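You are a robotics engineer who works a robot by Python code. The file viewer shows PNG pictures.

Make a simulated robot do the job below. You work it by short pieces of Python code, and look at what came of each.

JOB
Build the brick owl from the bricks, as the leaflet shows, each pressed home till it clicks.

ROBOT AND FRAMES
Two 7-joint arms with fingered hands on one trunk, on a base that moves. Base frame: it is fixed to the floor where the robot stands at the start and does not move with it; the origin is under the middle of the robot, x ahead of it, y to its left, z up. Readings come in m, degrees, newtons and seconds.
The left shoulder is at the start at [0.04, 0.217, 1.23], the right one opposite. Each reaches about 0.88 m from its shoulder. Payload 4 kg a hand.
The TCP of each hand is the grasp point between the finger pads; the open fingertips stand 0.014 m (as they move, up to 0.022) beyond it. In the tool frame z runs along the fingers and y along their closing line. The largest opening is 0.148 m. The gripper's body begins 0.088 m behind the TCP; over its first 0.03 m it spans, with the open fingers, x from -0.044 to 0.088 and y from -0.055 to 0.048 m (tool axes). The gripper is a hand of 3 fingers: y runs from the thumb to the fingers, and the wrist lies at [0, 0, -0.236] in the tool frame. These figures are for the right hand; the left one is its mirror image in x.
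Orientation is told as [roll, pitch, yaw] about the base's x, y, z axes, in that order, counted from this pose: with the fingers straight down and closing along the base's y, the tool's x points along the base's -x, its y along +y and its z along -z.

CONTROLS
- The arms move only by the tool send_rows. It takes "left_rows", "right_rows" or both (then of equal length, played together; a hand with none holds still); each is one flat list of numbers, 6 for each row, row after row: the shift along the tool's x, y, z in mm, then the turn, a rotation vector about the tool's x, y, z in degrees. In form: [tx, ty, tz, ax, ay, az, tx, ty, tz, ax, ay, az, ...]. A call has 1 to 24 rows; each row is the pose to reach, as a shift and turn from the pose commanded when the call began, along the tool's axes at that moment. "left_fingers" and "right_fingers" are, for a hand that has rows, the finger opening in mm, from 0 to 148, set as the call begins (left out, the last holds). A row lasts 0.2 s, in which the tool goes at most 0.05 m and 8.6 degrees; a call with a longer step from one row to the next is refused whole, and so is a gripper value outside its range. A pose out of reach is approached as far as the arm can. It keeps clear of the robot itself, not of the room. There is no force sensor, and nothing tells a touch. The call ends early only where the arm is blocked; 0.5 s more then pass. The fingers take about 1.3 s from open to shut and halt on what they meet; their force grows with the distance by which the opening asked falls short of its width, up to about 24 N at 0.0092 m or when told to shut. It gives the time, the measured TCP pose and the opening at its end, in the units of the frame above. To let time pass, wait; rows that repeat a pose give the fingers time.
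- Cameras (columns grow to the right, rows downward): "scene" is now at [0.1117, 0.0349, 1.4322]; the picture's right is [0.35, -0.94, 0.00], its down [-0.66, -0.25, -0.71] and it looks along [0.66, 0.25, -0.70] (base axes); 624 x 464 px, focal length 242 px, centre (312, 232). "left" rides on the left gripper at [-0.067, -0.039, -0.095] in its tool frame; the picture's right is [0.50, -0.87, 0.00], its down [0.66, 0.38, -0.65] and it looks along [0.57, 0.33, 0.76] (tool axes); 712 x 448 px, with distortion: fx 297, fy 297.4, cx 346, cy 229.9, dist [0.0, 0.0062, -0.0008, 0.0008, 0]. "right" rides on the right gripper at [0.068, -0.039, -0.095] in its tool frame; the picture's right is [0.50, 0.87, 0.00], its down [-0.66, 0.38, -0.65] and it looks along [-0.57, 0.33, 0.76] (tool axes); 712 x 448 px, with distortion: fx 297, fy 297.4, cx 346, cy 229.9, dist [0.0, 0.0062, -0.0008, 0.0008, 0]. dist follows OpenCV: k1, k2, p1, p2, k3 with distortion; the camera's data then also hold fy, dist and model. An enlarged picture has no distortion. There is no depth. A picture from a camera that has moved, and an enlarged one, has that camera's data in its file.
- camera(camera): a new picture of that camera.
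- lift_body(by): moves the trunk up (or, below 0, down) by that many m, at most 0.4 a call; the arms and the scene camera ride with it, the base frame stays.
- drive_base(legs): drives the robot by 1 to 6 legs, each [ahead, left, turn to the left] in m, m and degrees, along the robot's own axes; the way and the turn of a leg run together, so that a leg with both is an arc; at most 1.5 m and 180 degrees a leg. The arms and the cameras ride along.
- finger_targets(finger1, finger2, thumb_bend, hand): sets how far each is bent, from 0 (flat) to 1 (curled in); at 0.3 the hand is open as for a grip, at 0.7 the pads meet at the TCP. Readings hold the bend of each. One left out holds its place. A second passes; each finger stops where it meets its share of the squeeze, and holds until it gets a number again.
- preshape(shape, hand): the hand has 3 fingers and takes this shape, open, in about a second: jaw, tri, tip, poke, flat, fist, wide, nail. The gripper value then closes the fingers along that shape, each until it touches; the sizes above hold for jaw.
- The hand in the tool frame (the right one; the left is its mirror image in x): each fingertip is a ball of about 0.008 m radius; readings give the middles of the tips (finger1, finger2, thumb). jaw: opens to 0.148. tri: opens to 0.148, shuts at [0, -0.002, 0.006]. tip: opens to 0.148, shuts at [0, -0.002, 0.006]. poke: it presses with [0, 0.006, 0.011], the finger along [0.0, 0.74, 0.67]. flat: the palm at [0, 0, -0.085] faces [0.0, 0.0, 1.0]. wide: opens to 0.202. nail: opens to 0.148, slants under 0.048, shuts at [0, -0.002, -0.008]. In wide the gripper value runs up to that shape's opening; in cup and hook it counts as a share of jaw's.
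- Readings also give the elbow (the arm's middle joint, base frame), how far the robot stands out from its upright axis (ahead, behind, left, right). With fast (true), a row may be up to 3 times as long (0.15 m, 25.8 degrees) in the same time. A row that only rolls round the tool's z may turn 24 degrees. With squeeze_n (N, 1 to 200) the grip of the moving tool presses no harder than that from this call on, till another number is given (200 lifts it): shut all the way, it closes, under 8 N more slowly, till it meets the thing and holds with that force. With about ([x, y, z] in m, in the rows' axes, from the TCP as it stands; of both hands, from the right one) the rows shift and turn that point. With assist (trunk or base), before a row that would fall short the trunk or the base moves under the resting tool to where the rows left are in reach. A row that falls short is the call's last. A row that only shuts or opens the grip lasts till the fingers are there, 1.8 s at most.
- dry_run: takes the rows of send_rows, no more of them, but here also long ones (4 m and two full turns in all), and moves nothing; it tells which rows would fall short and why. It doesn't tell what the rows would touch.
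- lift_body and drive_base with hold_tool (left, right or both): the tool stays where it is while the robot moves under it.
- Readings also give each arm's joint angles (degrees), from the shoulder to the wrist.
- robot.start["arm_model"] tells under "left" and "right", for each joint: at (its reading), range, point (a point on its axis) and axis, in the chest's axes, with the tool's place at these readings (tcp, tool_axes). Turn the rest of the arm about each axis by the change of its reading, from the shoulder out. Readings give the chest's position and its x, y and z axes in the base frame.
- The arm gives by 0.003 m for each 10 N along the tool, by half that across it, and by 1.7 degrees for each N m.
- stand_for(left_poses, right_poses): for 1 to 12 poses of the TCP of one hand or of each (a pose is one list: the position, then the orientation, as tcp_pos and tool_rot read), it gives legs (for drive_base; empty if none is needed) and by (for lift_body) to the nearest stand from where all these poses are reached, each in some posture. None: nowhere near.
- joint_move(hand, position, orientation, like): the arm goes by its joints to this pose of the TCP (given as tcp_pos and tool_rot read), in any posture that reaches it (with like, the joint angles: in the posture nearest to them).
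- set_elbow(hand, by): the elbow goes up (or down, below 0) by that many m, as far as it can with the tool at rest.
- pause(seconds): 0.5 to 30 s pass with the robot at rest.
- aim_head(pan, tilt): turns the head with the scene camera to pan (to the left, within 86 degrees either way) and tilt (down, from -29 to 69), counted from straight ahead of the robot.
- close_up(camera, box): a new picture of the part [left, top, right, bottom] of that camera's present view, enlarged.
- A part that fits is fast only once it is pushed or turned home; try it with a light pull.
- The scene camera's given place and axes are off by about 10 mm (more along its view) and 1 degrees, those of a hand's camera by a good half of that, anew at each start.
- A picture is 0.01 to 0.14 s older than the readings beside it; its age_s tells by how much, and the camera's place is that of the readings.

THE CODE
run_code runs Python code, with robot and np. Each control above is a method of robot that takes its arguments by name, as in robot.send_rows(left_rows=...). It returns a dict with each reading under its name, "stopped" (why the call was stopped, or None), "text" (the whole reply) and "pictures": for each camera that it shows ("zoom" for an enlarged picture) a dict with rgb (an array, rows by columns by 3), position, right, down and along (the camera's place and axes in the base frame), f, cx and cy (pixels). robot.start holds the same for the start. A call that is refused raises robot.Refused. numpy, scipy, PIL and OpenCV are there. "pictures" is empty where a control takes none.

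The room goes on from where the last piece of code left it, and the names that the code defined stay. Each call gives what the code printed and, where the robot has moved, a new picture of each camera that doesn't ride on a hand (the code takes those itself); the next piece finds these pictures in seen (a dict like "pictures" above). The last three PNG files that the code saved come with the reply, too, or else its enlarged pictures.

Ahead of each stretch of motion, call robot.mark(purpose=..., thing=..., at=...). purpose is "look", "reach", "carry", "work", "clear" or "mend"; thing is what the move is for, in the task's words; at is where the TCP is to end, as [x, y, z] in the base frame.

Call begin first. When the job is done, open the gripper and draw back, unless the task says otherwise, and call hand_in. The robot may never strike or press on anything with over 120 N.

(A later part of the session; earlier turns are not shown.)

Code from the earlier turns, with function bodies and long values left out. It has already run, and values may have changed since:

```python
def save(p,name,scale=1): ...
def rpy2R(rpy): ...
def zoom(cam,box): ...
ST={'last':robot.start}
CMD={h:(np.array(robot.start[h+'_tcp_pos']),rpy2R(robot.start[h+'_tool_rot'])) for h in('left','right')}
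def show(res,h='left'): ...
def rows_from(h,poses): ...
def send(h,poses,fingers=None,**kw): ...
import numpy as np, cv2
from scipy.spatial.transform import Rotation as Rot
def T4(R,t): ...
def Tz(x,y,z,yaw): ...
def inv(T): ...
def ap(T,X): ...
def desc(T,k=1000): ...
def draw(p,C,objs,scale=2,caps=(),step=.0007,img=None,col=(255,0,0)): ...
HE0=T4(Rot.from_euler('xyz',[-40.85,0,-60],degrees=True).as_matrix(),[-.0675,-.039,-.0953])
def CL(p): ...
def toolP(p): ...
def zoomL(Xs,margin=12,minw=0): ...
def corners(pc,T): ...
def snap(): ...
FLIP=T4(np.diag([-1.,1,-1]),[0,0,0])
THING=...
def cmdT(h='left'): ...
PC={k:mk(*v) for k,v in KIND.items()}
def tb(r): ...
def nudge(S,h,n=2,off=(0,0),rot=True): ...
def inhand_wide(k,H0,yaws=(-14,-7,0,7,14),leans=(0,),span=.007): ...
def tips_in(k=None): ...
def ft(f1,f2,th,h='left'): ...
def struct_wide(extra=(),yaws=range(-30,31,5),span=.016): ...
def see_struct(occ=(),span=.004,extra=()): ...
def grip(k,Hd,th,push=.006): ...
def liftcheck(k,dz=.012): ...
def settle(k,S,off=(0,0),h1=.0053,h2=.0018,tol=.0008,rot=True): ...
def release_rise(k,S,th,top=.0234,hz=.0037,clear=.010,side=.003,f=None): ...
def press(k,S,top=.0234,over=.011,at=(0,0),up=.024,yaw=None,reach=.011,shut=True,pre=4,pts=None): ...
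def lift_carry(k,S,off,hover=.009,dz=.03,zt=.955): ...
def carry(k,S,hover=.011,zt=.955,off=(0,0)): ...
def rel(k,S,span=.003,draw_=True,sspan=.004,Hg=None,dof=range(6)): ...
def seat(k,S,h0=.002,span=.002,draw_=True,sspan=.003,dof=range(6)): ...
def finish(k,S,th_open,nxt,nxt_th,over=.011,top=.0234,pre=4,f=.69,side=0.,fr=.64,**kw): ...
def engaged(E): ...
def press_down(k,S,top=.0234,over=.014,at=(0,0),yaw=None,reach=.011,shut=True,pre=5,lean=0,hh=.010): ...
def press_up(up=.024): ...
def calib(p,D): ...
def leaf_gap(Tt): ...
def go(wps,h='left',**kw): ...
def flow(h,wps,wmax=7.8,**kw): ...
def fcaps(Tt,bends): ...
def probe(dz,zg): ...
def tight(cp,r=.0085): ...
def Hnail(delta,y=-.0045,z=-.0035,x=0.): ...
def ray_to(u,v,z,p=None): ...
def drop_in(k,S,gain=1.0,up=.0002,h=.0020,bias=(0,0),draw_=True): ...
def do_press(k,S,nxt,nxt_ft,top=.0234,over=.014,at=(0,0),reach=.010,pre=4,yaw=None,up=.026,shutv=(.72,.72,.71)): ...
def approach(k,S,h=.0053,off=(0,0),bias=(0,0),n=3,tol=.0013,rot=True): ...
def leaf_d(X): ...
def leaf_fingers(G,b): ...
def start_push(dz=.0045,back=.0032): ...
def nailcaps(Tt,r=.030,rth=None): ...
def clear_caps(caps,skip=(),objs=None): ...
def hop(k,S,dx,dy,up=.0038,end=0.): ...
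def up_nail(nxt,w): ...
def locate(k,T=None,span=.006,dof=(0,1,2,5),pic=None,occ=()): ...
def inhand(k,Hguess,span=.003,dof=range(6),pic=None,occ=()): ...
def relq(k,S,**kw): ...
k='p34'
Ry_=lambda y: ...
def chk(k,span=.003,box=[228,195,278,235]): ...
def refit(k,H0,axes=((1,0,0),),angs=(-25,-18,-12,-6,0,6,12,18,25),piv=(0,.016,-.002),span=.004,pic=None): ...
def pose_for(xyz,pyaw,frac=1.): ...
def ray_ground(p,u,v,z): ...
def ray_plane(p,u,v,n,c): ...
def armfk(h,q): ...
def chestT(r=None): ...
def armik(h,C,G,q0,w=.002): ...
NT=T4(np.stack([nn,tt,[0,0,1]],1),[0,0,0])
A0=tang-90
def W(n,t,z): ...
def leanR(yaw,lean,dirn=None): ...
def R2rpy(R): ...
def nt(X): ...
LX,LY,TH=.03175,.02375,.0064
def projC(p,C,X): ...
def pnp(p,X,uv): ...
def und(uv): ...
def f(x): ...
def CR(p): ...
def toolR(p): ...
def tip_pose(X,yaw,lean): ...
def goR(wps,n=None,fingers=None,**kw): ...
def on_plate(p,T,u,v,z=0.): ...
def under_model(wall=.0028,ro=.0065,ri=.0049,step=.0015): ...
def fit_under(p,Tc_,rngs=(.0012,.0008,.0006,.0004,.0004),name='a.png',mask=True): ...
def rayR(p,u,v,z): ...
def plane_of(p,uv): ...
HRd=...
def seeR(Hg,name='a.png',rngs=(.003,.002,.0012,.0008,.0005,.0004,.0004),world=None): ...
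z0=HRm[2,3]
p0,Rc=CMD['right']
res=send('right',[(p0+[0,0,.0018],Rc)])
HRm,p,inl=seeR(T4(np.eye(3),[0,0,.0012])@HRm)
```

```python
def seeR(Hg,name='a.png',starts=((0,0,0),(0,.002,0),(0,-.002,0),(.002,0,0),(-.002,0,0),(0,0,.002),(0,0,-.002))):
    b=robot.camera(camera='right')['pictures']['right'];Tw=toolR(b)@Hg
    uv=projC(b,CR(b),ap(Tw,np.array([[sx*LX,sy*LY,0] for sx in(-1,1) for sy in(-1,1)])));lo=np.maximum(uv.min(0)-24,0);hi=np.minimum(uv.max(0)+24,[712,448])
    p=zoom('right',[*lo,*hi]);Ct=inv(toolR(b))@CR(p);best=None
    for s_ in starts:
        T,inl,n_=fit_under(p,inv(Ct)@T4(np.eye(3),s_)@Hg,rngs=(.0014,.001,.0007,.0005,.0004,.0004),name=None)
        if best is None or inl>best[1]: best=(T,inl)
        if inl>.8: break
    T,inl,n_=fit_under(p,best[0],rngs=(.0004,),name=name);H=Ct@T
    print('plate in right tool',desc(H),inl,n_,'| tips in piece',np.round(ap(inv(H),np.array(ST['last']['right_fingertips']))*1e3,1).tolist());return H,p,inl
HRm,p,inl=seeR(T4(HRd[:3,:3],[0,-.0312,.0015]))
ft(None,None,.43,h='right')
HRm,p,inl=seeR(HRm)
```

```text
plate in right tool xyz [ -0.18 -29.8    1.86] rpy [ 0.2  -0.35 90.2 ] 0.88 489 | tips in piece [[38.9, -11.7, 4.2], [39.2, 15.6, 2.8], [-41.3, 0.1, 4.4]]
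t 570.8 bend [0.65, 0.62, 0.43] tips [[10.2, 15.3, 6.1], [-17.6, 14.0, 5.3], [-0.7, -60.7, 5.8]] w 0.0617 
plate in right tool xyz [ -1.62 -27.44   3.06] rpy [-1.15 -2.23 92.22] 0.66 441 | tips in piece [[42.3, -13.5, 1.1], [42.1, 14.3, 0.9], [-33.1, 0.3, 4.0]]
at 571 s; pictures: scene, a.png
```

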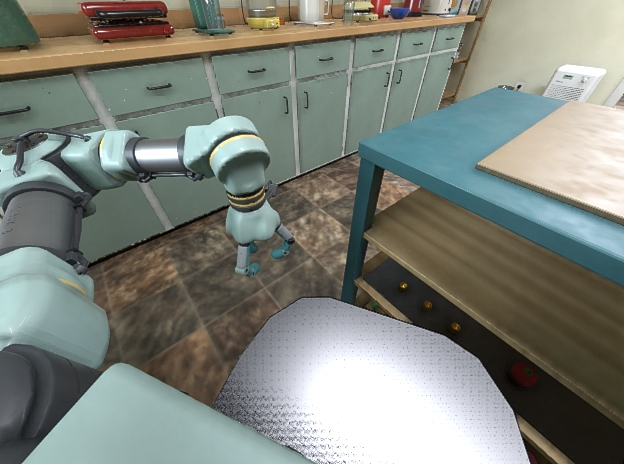

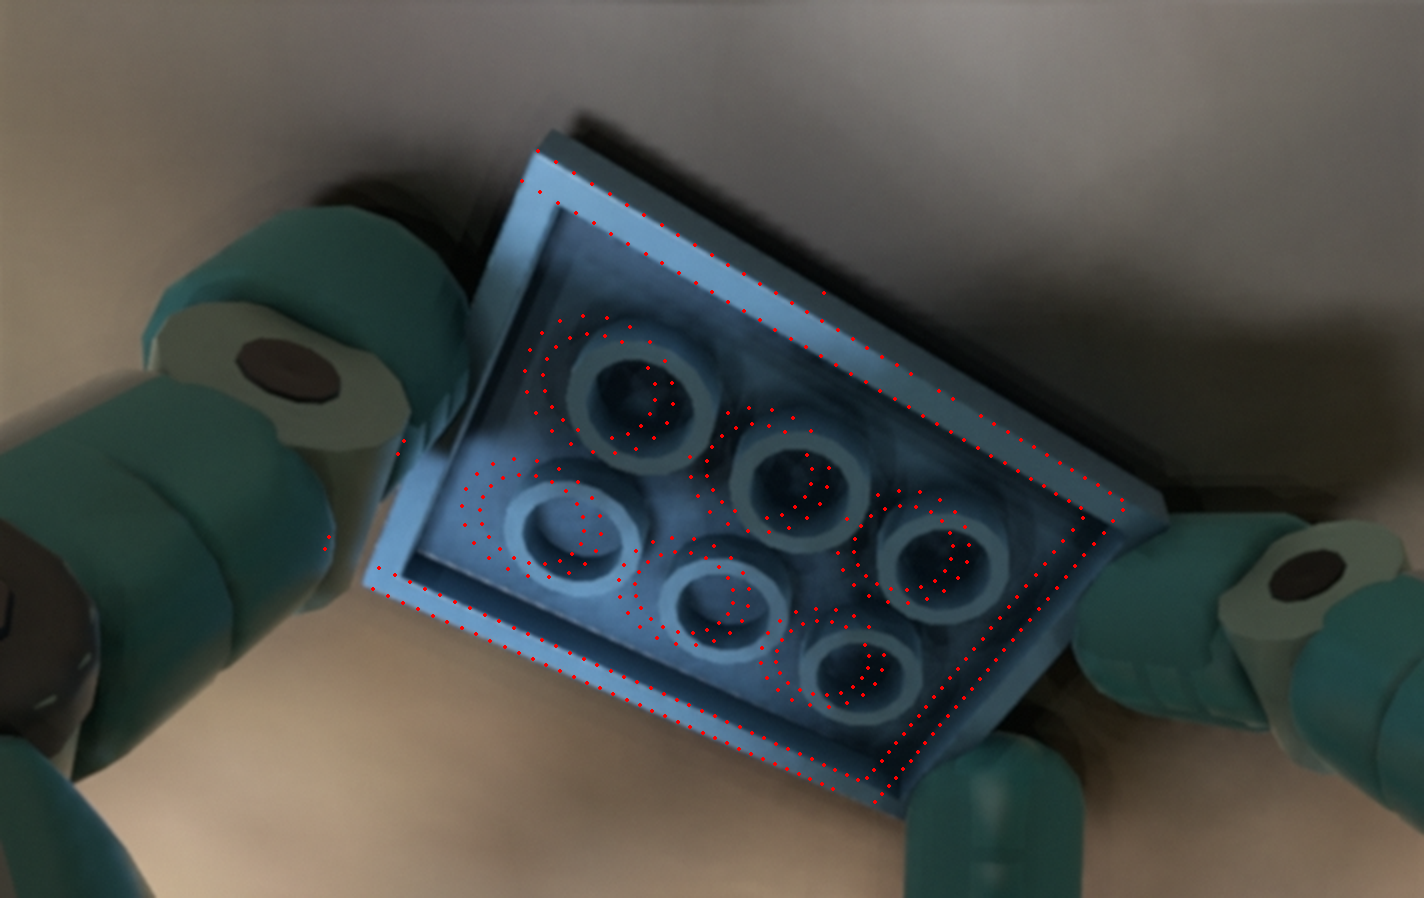

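```python
HRm,p,inl=seeR(T4(HRd[:3,:3],[-.0005,-.0235,.002]))
```

```text
plate in right tool xyz [ -0.78 -23.47   1.44] rpy [ 0.45 -1.23 91.62] 0.85 493 | tips in piece [[38.5, -12.0, 3.9], [38.0, 15.8, 2.9], [-37.1, 1.0, 5.1]]
at 571 s; pictures: a.png
```

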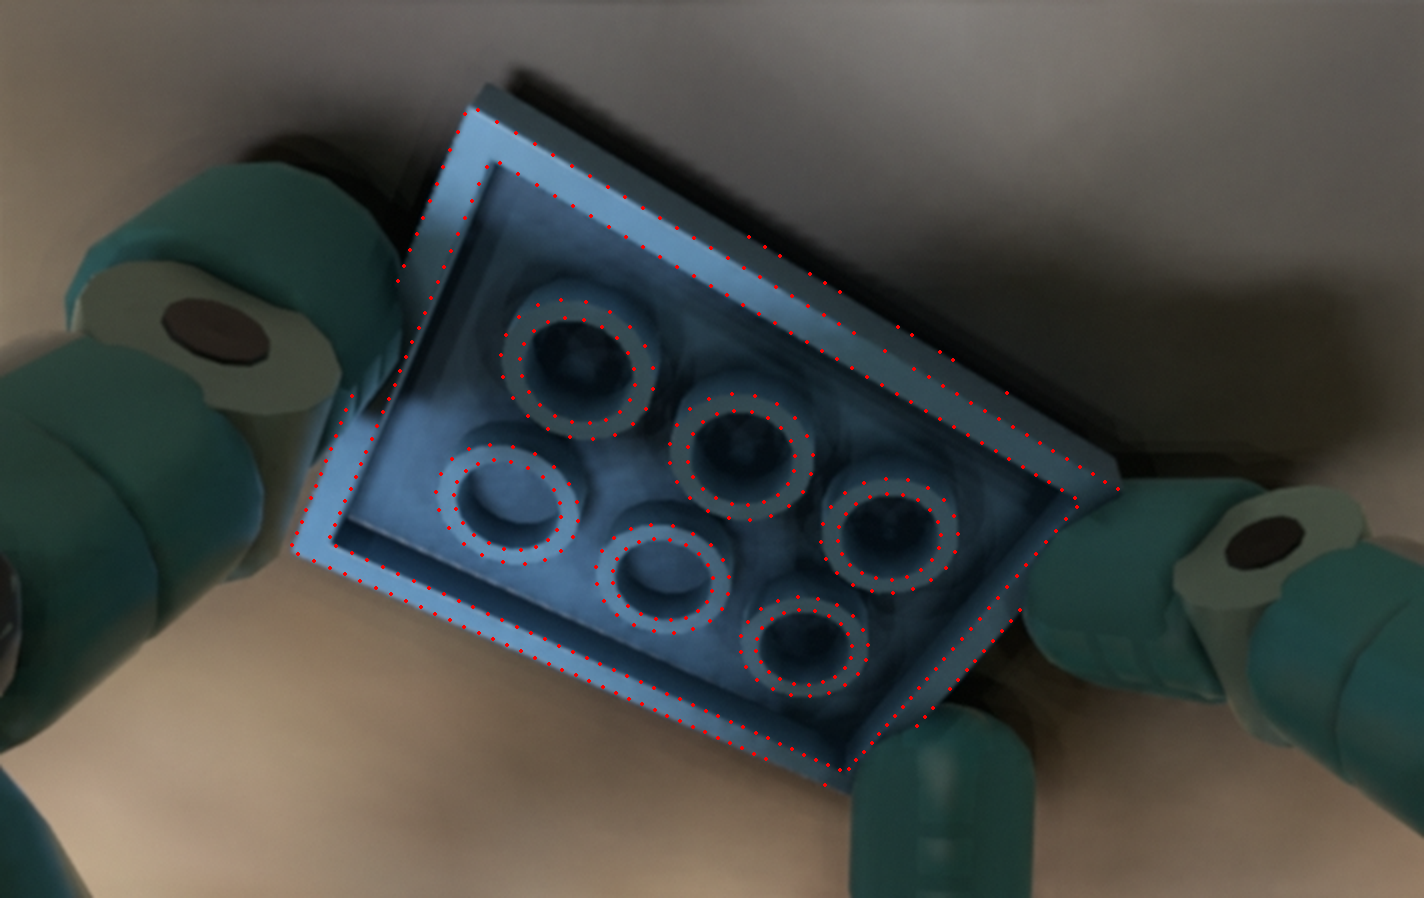

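```python
p0,Rc=CMD['right'];HR1=HRm.copy()
robot.mark(purpose='mend',thing=THING[k],at=[float(x) for x in W(.33,-.09,.07)])
ps=[(p0+[0,0,.005],Rc),(p0+[0,0,.013],Rc)]+[(p0+(W(.335,-.09,.06)-p0)*np.array([s,s,.3+.7*s]),Rc) for s in(.1,.3,.55,.8,.95,1.)]
res=send('right',ps);show(res,'right');print(nt(res['right_tcp_pos']),nt(res['right_elbow']),res['right_fingertips'])
HRm,p,inl=seeR(HRm)
```

```text
t 572.9 stopped None | right [0.3478, 0.0039, 0.0599] [0.0, 0.0, -8.7] w 0.0614 bend [0.65, 0.62, 0.43] q [-17.4, 44.4, -55.3, 64.8, 28.6, -22.8, 15.1]
[ 0.336 -0.09   0.06 ] [ 0.306 -0.155  0.568] [[0.0103, 0.0166, 0.0055], [-0.0183, 0.0152, 0.0051], [-0.0001, -0.0597, 0.0065]]
plate in right tool xyz [ -0.78 -21.98   1.71] rpy [-0.54 -1.76 91.76] 0.86 473 | tips in piece [[38.3, -12.3, 2.5], [37.8, 16.4, 2.4], [-37.6, 0.4, 5.9]]
at 573 s; pictures: scene, a.png
```

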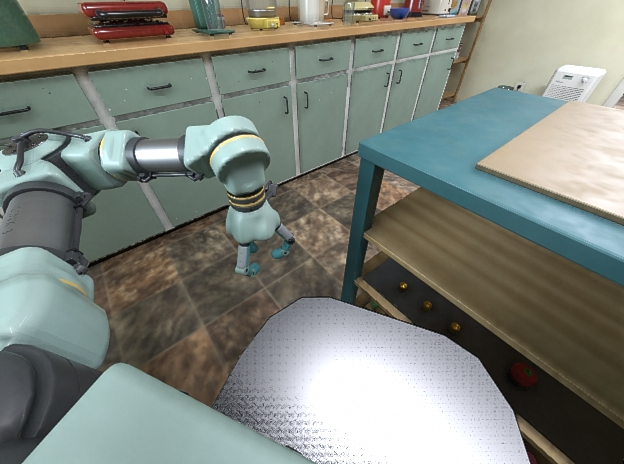

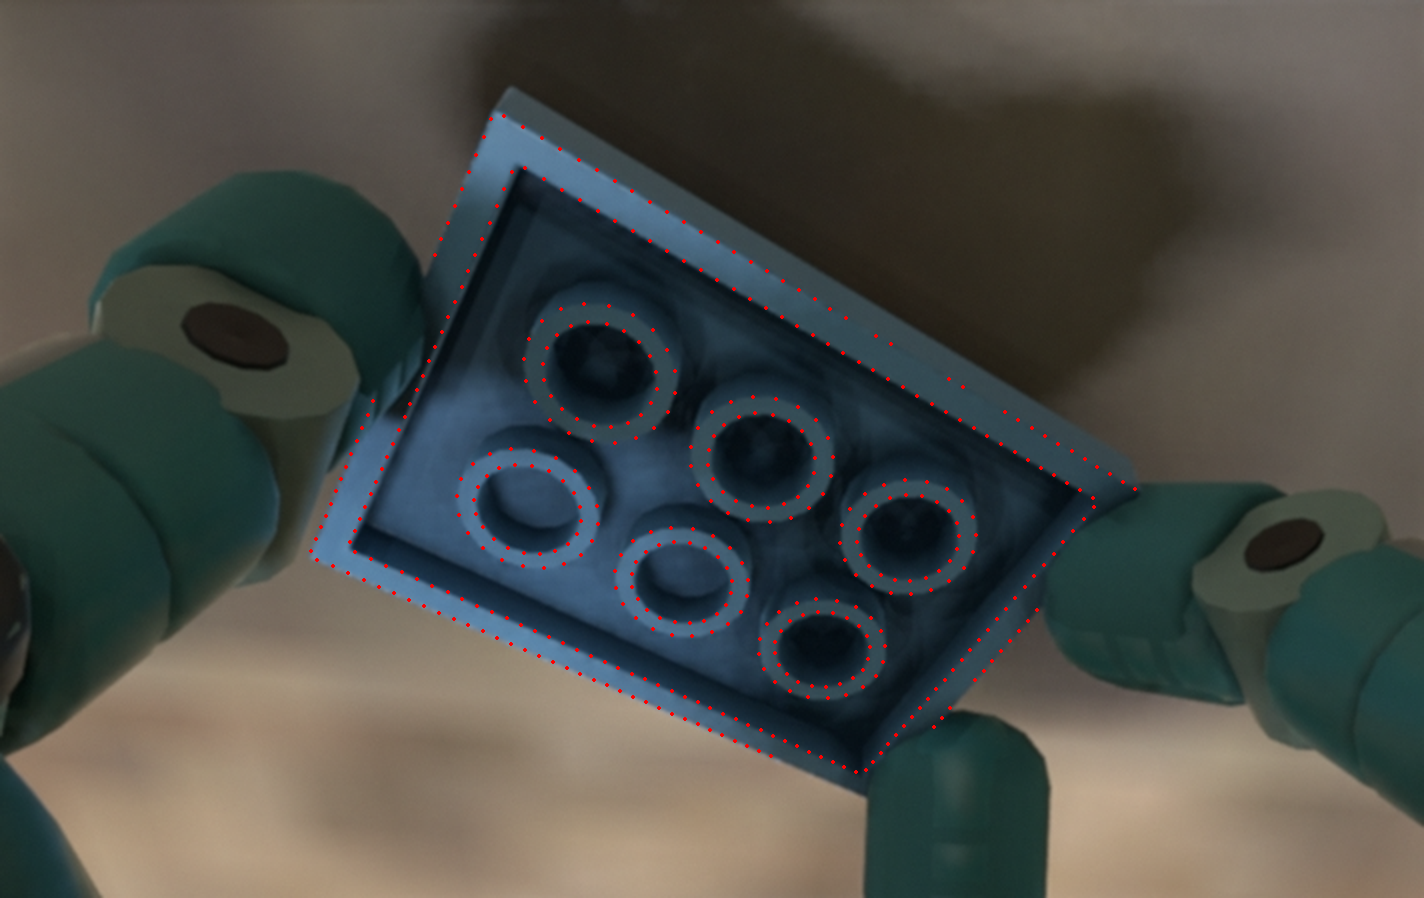

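```python
res=robot.pause(seconds=2.5);ST['last']=res;print(res['right_fingertips'],res['right_bend'])
HRm,p,inl=seeR(HRm)
```

```text
[[0.0103, 0.0166, 0.0055], [-0.0183, 0.0152, 0.0051], [-0.0001, -0.0597, 0.0065]] [0.65, 0.62, 0.43]
plate in right tool xyz [ -0.77 -22.     1.7 ] rpy [-0.55 -1.8  91.79] 0.82 475 | tips in piece [[38.3, -12.3, 2.5], [37.8, 16.3, 2.4], [-37.5, 0.4, 6.0]]
at 575 s; pictures: scene, a.png
```

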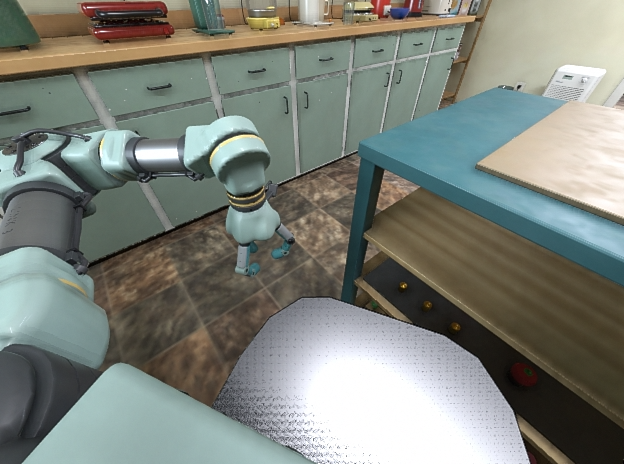

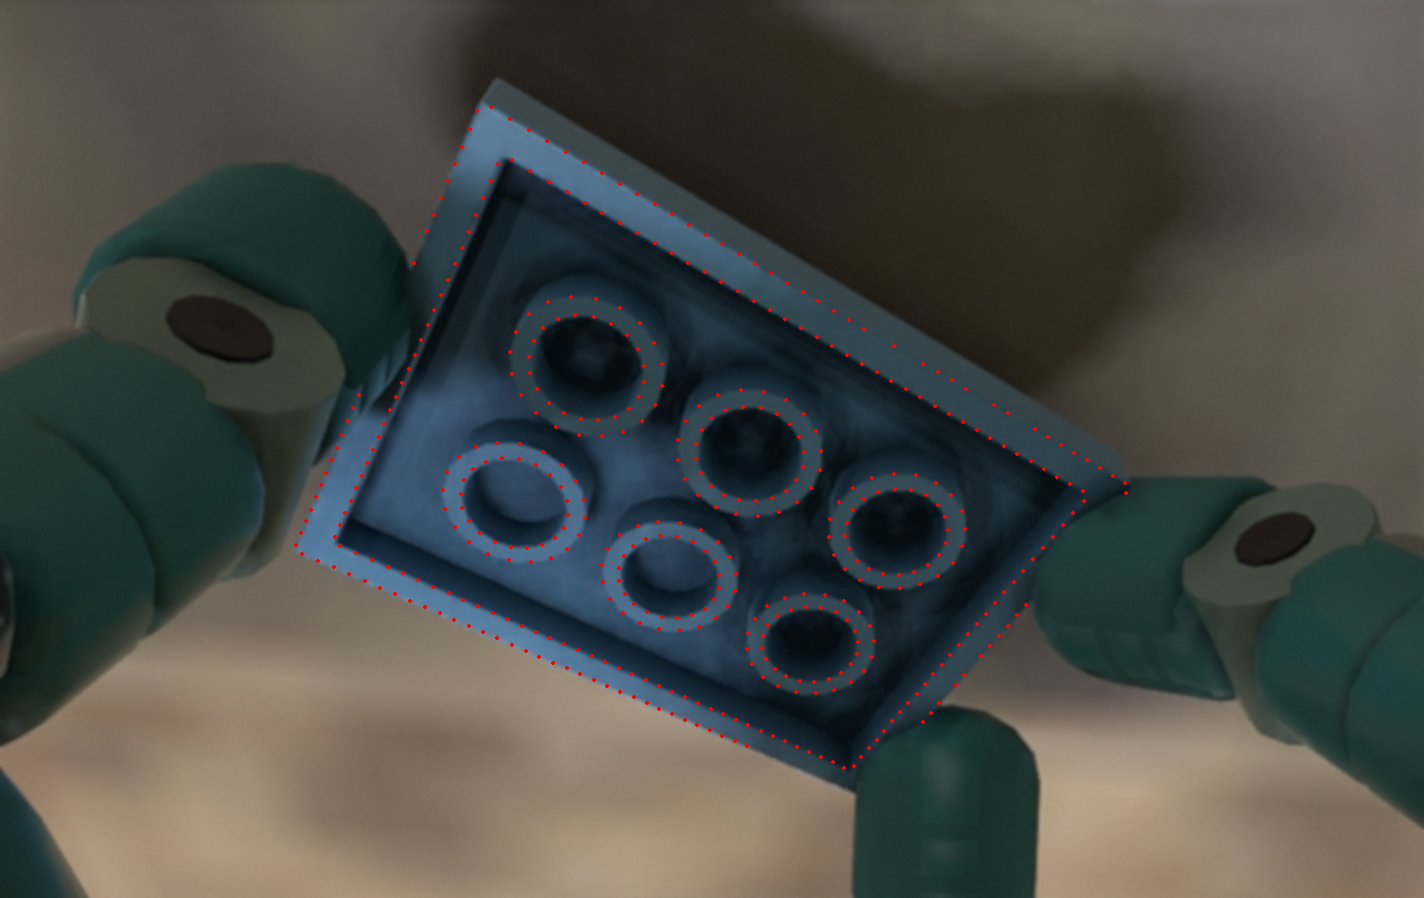

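```python
robot.mark(purpose='mend',thing=THING[k],at=[float(x) for x in W(.61,.28,1.0)])
res=robot.lift_body(by=.39);ST['last']=res;print(res['stopped'],res['trunk travel left (down, up)'],res['left_tcp_pos'])
HRm,p,inl=seeR(HRm);assert inl>.7 and res['left_tcp_pos'][2]>1.0
res=robot.drive_base(legs=[[0,0,float(A0-res['robot x, y, heading'][2])]]);ST['last']=res;print(res['stopped'],res['robot x, y, heading'])
for q in('left_tcp_pos','left_elbow','right_tcp_pos','right_elbow','chest position'): print(q,nt(res[q]))
show(res,'right');show(res,'left')
for h in('left','right'): CMD[h]=(np.array(res[h+'_tcp_pos']),rpy2R(res[h+'_tool_rot']))
HRm,p,inl=seeR(HRm)
```

```text
None [-0.396, 0.11] [0.0901, 0.7017, 1.0314]
plate in right tool xyz [ -1.06 -21.83   2.17] rpy [-1.09 -2.11 91.97] 0.84 510 | tips in piece [[38.1, -12.7, 1.7], [37.7, 15.9, 1.8], [-37.7, 0.2, 5.7]]
None [0.0225, 0.2673, 15.0]
left_tcp_pos [0.46  0.498 1.032]
left_elbow [0.357 0.758 1.238]
right_tcp_pos [ 0.122 -0.166  0.449]
right_elbow [ 0.064 -0.207  0.953]
chest position [0.097 0.252 1.222]
t 582.8 stopped None | right [0.1621, -0.1272, 0.4488] [-0.1, -0.1, -40.2] w 0.0614 bend [0.65, 0.62, 0.43] q [-17.8, 45.1, -55.3, 66.3, 27.7, -23.4, 16.8]
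t 582.8 stopped None | left [0.3079, 0.6036, 1.0322] [0.1, -0.1, 49.3] w 0.0412 bend [0.63, 0.63, 0.52] q [93.7, 57.8, -84.2, 132.4, -122.1, 117.3, -20.2]
plate in right tool xyz [ -0.99 -21.98   1.87] rpy [-0.83 -1.62 91.77] 0.88 501 | tips in piece [[38.3, -12.5, 2.4], [37.8, 16.1, 2.4], [-37.6, 0.2, 5.7]]
at 583 s; pictures: scene, a.png
```

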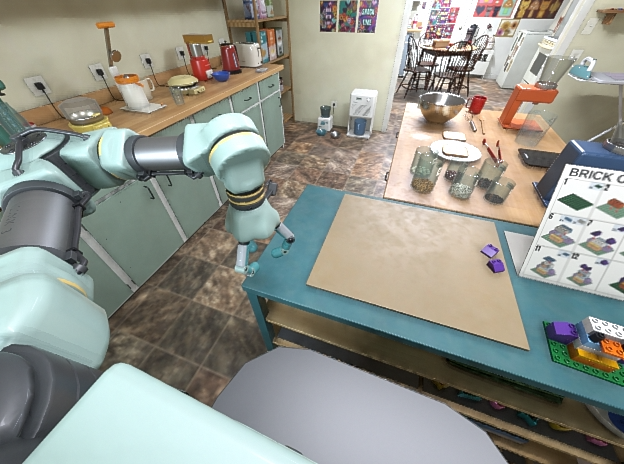

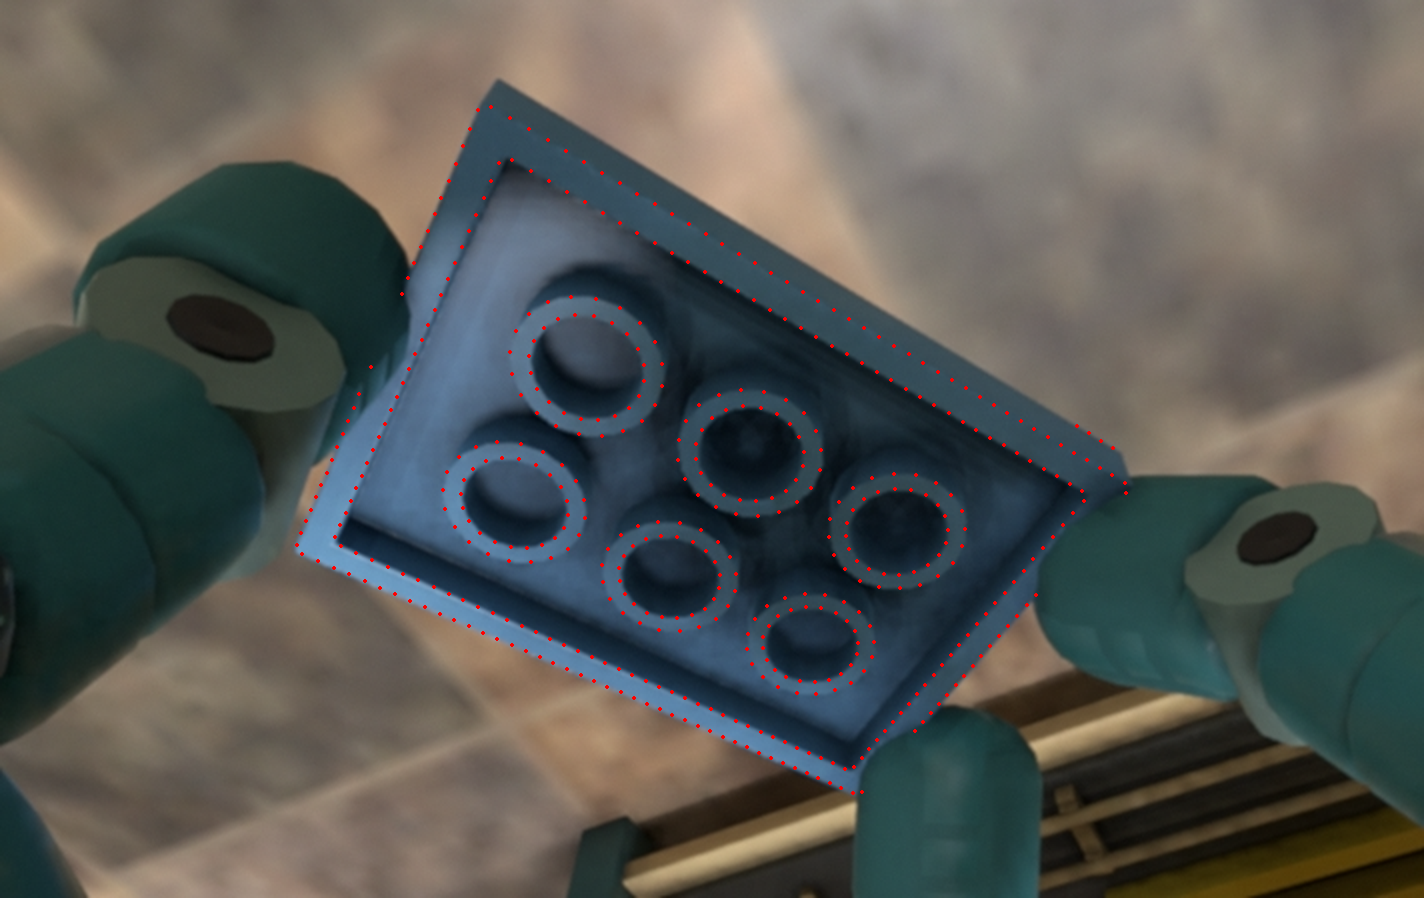

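```python
def RNT(z,y):
    z=np.array(z,float);z/=np.linalg.norm(z);y=np.array(y,float);y-=z*(y@z);y/=np.linalg.norm(y);return NT[:3,:3]@np.stack([np.cross(y,z),y,z],1)
def slerp(Ra,Rb,s): return Ra@Rot.from_rotvec(Rot.from_matrix(Ra.T@Rb).as_rotvec()*s).as_matrix()
a=np.radians(45);RR=RNT([0,1,0],[np.cos(a),0,np.sin(a)]);PH=W(.64,.25,1.0)
GR=T4(RR,PH-RR@HRm[:3,3]);Pw=GR@HRm
# left grip: studs toward the palm, closing across the short way
HLd=T4(FLIP[:3,:3],[0,-.0035-LY,.006+.0032])
cands=[Pw@Tz(0,0,0,d)@inv(HLd) for d in(0,180)]
for G in cands: print('left y in n,t,z',np.round(NT[:3,:3].T@G[:3,1],2),'z',np.round(NT[:3,:3].T@G[:3,2],2),'cam',nt((G@HE0)[:3,3]),'tcp',nt(G[:3,3]))
flipL=0 if (cands[0]@HE0)[2,3]>(cands[1]@HE0)[2,3] else 180;GL=Pw@Tz(0,0,0,flipL)@inv(HLd)
p0,R0r=CMD['right']
wR=[(W(.20,-.20,.62),slerp(R0r,RR,.12)),(W(.33,-.15,.88),slerp(R0r,RR,.45)),(W(.43,0.,1.0),slerp(R0r,RR,.78)),(W(.60,.18,1.005),slerp(R0r,RR,.97)),(GR[:3,3],RR)]
psR=flow('right',wR,vmax=.046,rad=.1);print(len(psR))
q=np.array(ST['last']['right_joint angles']);Cc=chestT()
for i,(p_,R_) in enumerate(psR):
    q,e=armik('right',Cc,T4(R_,p_),q)
    if i%3==0 or i==len(psR)-1: T,P=armfk('right',q);print(i,np.round(q),round(e,2),'elb',nt(ap(Cc,P[3])),'wr',nt(ap(Cc,P[5])),'tcp',nt(p_))
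print(robot.dry_run(right_rows=rows_from('right',psR[:24]))['text'])
GLh=GL@Tz(0,0,-.05,0);pl0,R0l=CMD['left']
wL=[(W(.56,.47,1.04),slerp(R0l,GL[:3,:3],.5)),(GLh[:3,3],GL[:3,:3])];psL=flow('left',wL,vmax=.04);print(len(psL))
q=np.array(ST['last']['left_joint angles'])
for i,(p_,R_) in enumerate(psL):
    q,e=armik('left',Cc,T4(R_,p_),q)
    if i%3==0 or i==len(psL)-1: T,P=armfk('left',q);print(i,np.round(q),round(e,2),'elb',nt(ap(Cc,P[3])),'wr',nt(ap(Cc,P[5])),'tcp',nt(p_))
print(robot.dry_run(left_rows=rows_from('left',psL[:24]))['text'])
```

```text
left y in n,t,z [ 0.69 -0.01 -0.73] z [ 0.01 -1.    0.03] cam [0.68  0.357 1.052] tcp [0.659 0.259 0.98 ]
left y in n,t,z [-0.69  0.01  0.73] z [ 0.01 -1.    0.03] cam [0.598 0.352 0.942] tcp [0.621 0.26  1.02 ]
24
0 [-17.  49. -56.  71.  31. -25.  17.] 0.0 elb [ 0.066 -0.225  0.97 ] wr [ 0.13  -0.174  0.703] tcp [ 0.13  -0.17   0.467]
3 [-14.  70. -61.  95.  47. -25.  14.] 0.0 elb [ 0.106 -0.302  1.075] wr [ 0.181 -0.224  0.818] tcp [ 0.184 -0.19   0.585]
6 [ -7.  88. -62. 108. 101. -22. -30.] 0.0 elb [ 0.136 -0.331  1.18 ] wr [ 0.238 -0.266  0.928] tcp [ 0.244 -0.183  0.708]
9 [  4.  98. -59. 112. 146. -40. -54.] 0.0 elb [ 0.14  -0.332  1.249] wr [ 0.297 -0.292  1.022] tcp [ 0.305 -0.157  0.829]
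12 [ 13.  95. -49. 112. 163. -60. -45.] 0.0 elb [ 0.143 -0.333  1.237] wr [ 0.361 -0.276  1.072] tcp [ 0.37  -0.089  0.928]
15 [ 13.  73. -28. 110. 161. -71. -21.] 0.0 elb [ 0.179 -0.313  1.112] wr [ 0.436 -0.213  1.067] tcp [0.442 0.009 0.99 ]
18 [ 32.  50. -37.  99. 153. -72. -11.] 0.0 elb [ 0.278 -0.239  1.026] wr [ 0.531 -0.122  1.041] tcp [0.534 0.11  1.003]
21 [ 43.  29. -41.  78. 152. -74. -14.] 0.0 elb [ 0.369 -0.131  0.998] wr [ 0.626 -0.023  1.016] tcp [0.626 0.213 1.01 ]
23 [ 47.  23. -42.  70. 151. -75. -16.] 0.0 elb [ 0.396 -0.092  1.004] wr [0.655 0.013 1.016] tcp [0.655 0.248 1.016]
every row is in reach
right fingertips at the last pose, as now bent (base frame): [[0.564, 0.422, 1.037], [0.583, 0.426, 1.016], [0.52, 0.41, 0.976]]
17
0 [  92.   59.  -83.  131. -122.  114.  -22.] 0.0 elb [0.352 0.761 1.237] wr [0.458 0.505 1.268] tcp [0.466 0.496 1.033]
3 [  85.   67.  -76.  130. -116.   92.  -33.] 0.0 elb [0.308 0.789 1.216] wr [0.458 0.557 1.256] tcp [0.503 0.486 1.036]
6 [  74.   72.  -72.  123. -100.   67.  -52.] 0.0 elb [0.276 0.803 1.195] wr [0.476 0.609 1.219] tcp [0.542 0.474 1.038]
9 [ 60.  67. -66. 111. -78.  49. -82.] 0.0 elb [0.29  0.79  1.152] wr [0.515 0.624 1.151] tcp [0.581 0.435 1.027]
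12 [  47.   51.  -54.   94.  -61.   54. -121.] 0.0 elb [0.332 0.732 1.067] wr [0.576 0.596 1.061] tcp [0.62  0.372 1.003]
15 [  47.   32.  -51.   66.  -57.   77. -158.] 0.0 elb [0.384 0.638 1.017] wr [0.647 0.551 0.98 ] tcp [0.654 0.315 0.981]
16 [  47.   30.  -51.   62.  -57.   80. -163.] 0.0 elb [0.392 0.625 1.016] wr [0.655 0.544 0.971] tcp [0.658 0.309 0.978]
every row is in reach
left fingertips at the last pose, as now bent (base frame): [[0.574, 0.491, 0.985], [0.539, 0.48, 0.95], [0.529, 0.478, 0.998]]
at 583 s; pictures: scene
```

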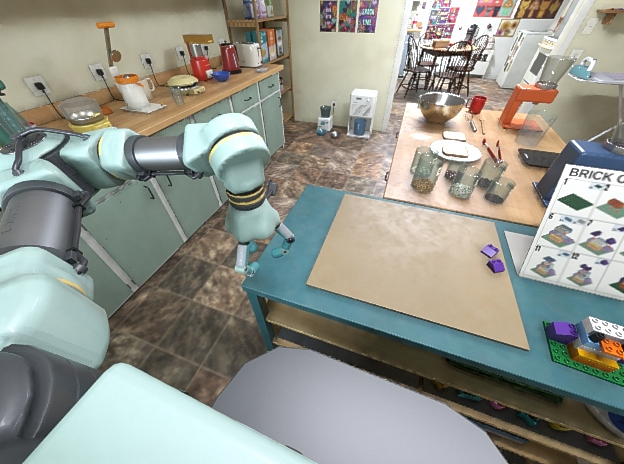

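```python
a=np.radians(22);RR=RNT([0,1,0],[np.cos(a),0,np.sin(a)]);PH=W(.635,.25,1.02)
GR=T4(RR,PH-RR@HRm[:3,3]);Pw=GR@HRm
cands=[Pw@Tz(0,0,0,d)@inv(HLd) for d in(0,180)];flipL=0 if (cands[0]@HE0)[2,3]>(cands[1]@HE0)[2,3] else 180;GL=Pw@Tz(0,0,0,flipL)@inv(HLd);GLh=GL@Tz(0,0,-.05,0)
wR=[(W(.19,-.20,.62),slerp(R0r,RR,.12)),(W(.30,-.15,.89),slerp(R0r,RR,.45)),(W(.41,.02,1.02),slerp(R0r,RR,.78)),(W(.59,.19,1.03),slerp(R0r,RR,.97)),(GR[:3,3],RR)]
psR=flow('right',wR,vmax=.0475,rad=.1);print(len(psR))
wL=[(W(.55,.47,1.05),slerp(R0l,GL[:3,:3],.5)),(GLh[:3,3],GL[:3,:3])];psL=flow('left',wL,vmax=.02,wmax=5.5);print(len(psL))
assert len(psR)<=24 and len(psL)<=24
n_=max(len(psR),len(psL));psR+=[psR[-1]]*(n_-len(psR));psL=[CMD['left']]*(n_-len(psL))+psL
t=robot.dry_run(left_rows=rows_from('left',psL),right_rows=rows_from('right',psR))['text'];print(t)
assert 'fall short' not in t
ft(.665,.665,.40)
res=robot.send_rows(left_rows=rows_from('left',psL),right_rows=rows_from('right',psR));ST['last']=res;CMD['left']=psL[-1];CMD['right']=psR[-1]
show(res,'right');show(res,'left');print(nt(res['right_elbow']),nt(res['left_elbow']),res['left_fingertips'])
for h in('left','right'): print(h,np.round((CMD[h][0]-res[h+'_tcp_pos'])*1e3,1))
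HRm,p,inl=seeR(HRm);save(snap(),'b.png',2)
```

```text
24
21
every row is in reach
left fingertips at the last pose, as now bent (base frame): [[0.56, 0.487, 0.988], [0.515, 0.473, 0.971], [0.523, 0.477, 1.019]]
right fingertips at the last pose, as now bent (base frame): [[0.571, 0.424, 1.046], [0.581, 0.426, 1.02], [0.507, 0.406, 1.008]]
t 584.1 bend [0.71, 0.71, 0.4] tips [[-7.6, 5.6, 0.4], [8.1, 4.0, -0.9], [-0.9, -54.8, 2.7]] w 0.0449 
t 592.4 stopped None | right [0.5626, 0.4142, 1.0311] [89.4, 68.1, 15.2] w 0.0612 bend [0.65, 0.62, 0.43] q [40.9, 15.3, -22.2, 74.6, 137.5, -88.6, 23.0]
t 592.4 stopped None | left [0.5349, 0.473, 0.993] [-91.5, -20.3, 17.3] w 0.0578 bend [0.66, 0.66, 0.42] q [45.3, 34.3, -50.6, 73.6, -54.4, 72.2, -133.0]
[ 0.384 -0.054  0.972] [0.375 0.65  1.015] [[-0.0126, 0.0079, 0.0056], [0.0129, 0.0083, 0.0068], [0.0006, -0.0636, 0.0058]]
left [ 0.7 -1.6  0.1]
right [ 0.8  2.  -2. ]
plate in right tool xyz [ -2.02 -21.19   2.43] rpy [-0.17 -1.61 91.66] 0.78 490 | tips in piece [[37.5, -13.4, 2.0], [36.9, 15.2, 1.7], [-38.4, -0.8, 5.2]]
at 592 s; pictures: scene, a.png, b.png
```

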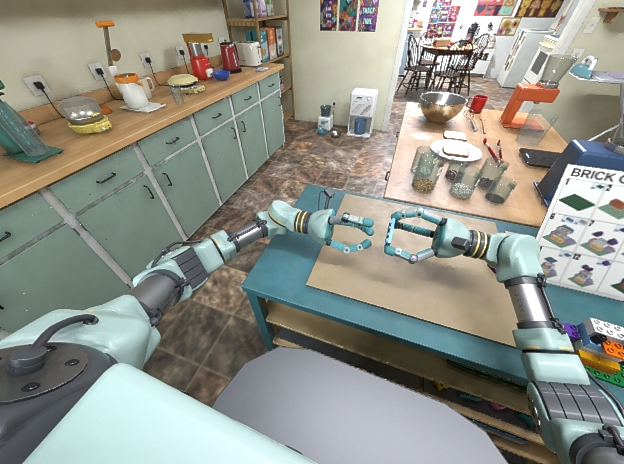

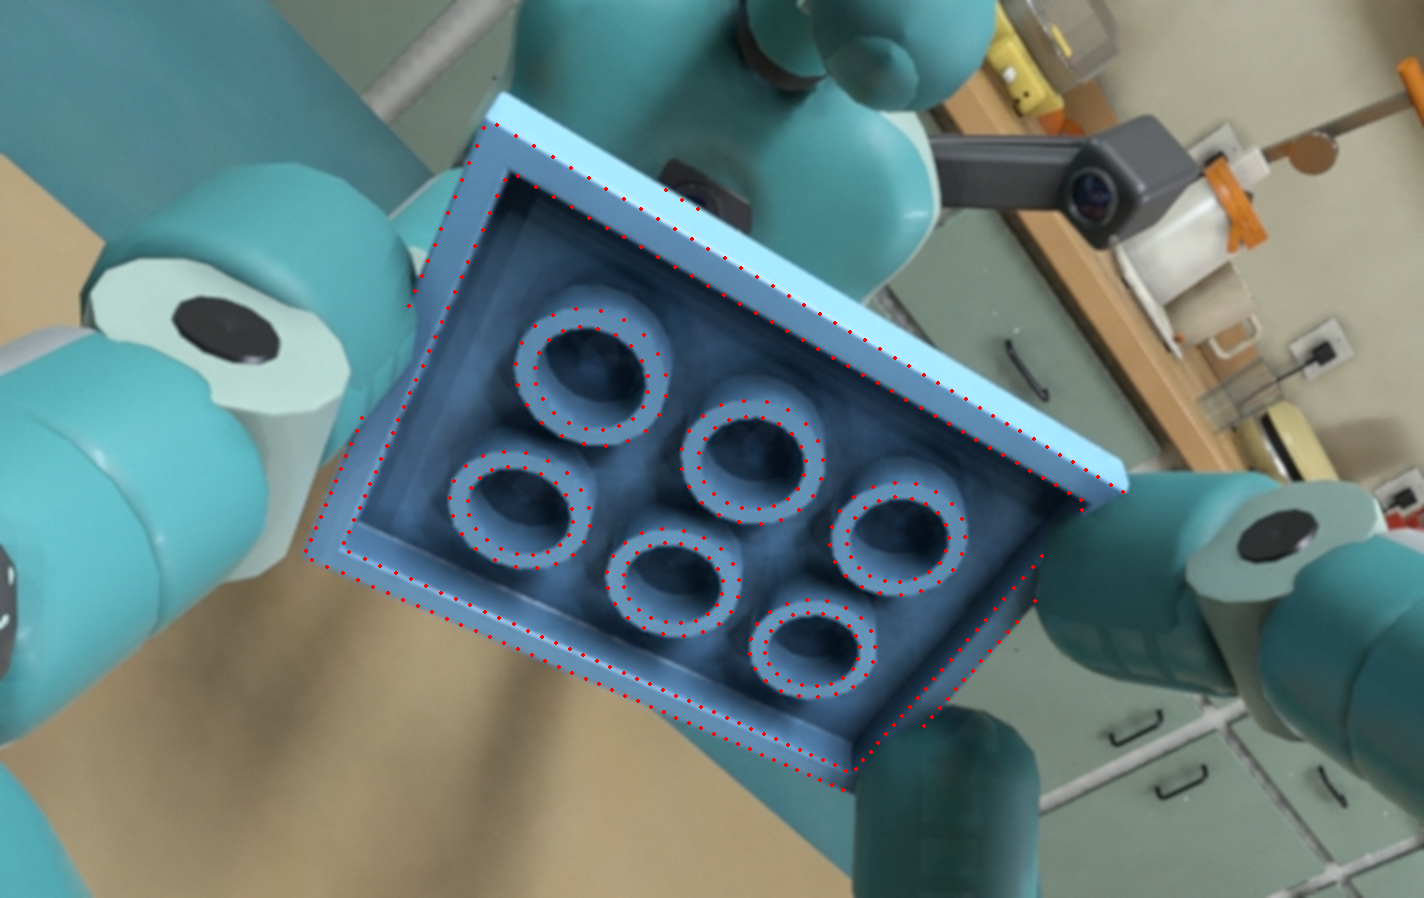

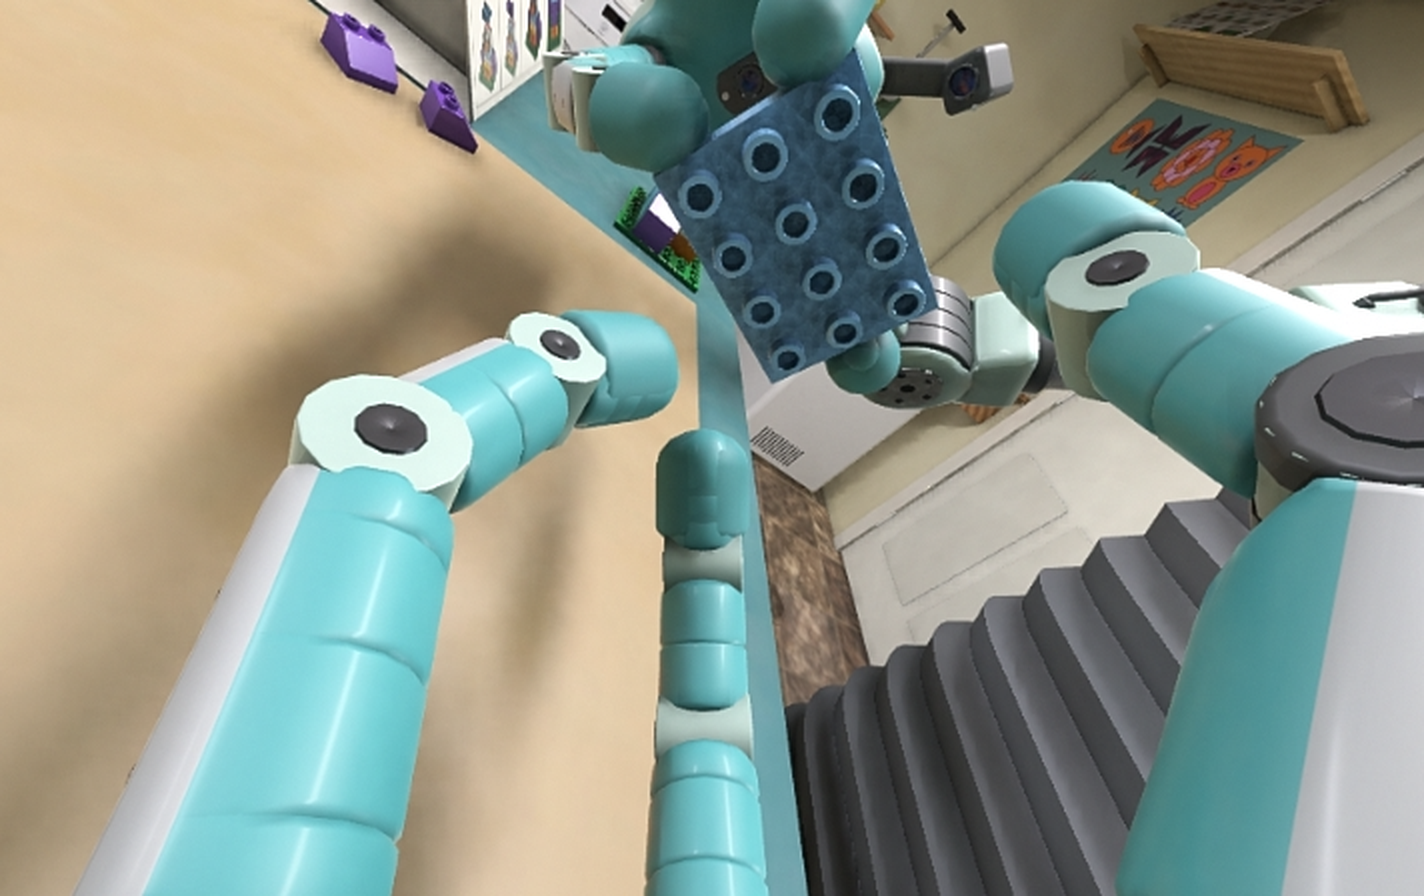

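```python
def virt(p):
    V=FLIP@inv(toolP(p));q={a_:b_ for a_,b_ in p.items() if not a_.startswith('_')};q['position']=ap(V,np.array(p['position'],float))
    for a_ in('right','down','along'): q[a_]=V[:3,:3]@np.array(p[a_],float)
    return q
def seeL(Hg,span=.004,name='b.png',k='p34'):
    snap();p=zoomL(corners(PC[k],toolP(ST['lpic'])@Hg),20);q=virt(p);shp=ST['last']['left_shape'];ST['last']['left_shape']='jaw'
    T,inf,q=locate(k,FLIP@Hg,span=span,dof=range(6),pic=q);H=inv(FLIP)@T
    save(draw(q,CL(q),[(PC[k],T)],step=.001,scale=1.5),name);ST['last']['left_shape']=shp
    print('in left tool',np.round(H[:3,3]*1e3,2),'err vs wanted',desc(inv(HLw)@H),inf['inl'],inf['n'],'| tips',np.round(ap(inv(H),np.array(ST['last']['left_fingertips']))*1e3,1).tolist());return H,inf
HLw=HLd.copy();print(desc(FLIP),ST['last']['left_shape'])
snap();Hg=inv(toolP(ST['lpic']))@toolR(robot.camera(camera='right')['pictures']['right'])@HRm@Tz(0,0,0,flipL);print(desc(Hg))
HL_,inf=seeL(Hg,span=.008)
```

```text
xyz [0. 0. 0.] rpy [180.   0. 180.] fingers
xyz [ -1.44 -28.9   56.98] rpy [-179.24    0.13 -179.88]
in left tool [ -1.37 -28.36  53.91] err vs wanted xyz [  1.37  -1.11 -44.71] rpy [ 0.4  -0.06 -0.07] 0.87 823 | tips [[11.2, 36.6, 48.1], [-14.3, 37.0, 46.9], [-1.9, -34.9, 48.4]]
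at 592 s; pictures: b.png
```

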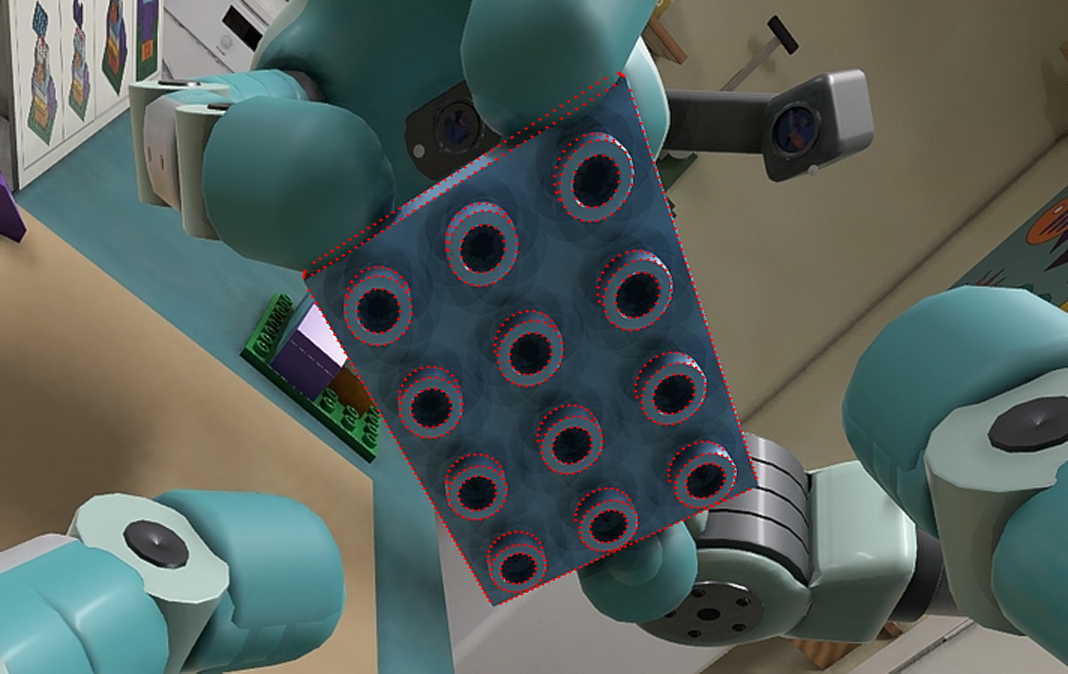

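```python
def moveL_to(Hm,Hw,ss=(1.,),lat_first=False):
    G=cmdT()@Hm@inv(Hw);p0,Rc=CMD['left'];d=Rc.T@(G[:3,3]-p0)
    ps=[(p0+Rc@(d*np.array([min(1,s*1.8),min(1,s*1.8),s]) if lat_first else d*s),slerp(Rc,G[:3,:3],min(1,s*1.8))) for s in ss]
    res=send('left',ps);show(res);return res
HLw=T4(FLIP[:3,:3],[0,-.0272,.006+.003])
res=moveL_to(HL_,HLw,ss=(.2,.45,.7,.9,1.),lat_first=True)
HL_,inf=seeL(HLw,span=.003);save(zoom('scene',[350,190,430,270]),'a.png',1.5)
```

```text
t 594.0 stopped None | left [0.5505, 0.4279, 0.9964] [-91.1, -20.3, 17.3] w 0.0578 bend [0.66, 0.66, 0.42] q [46.2, 30.2, -51.7, 75.0, -55.8, 66.3, -128.4]
in left tool [  0.21 -27.03   8.66] err vs wanted xyz [-0.21  0.17  0.34] rpy [ 0.12 -0.14 -0.06] 0.89 796 | tips [[12.8, 34.9, 3.0], [-12.7, 35.3, 1.8], [-0.3, -36.6, 2.9]]
at 594 s; pictures: scene, b.png, a.png
```

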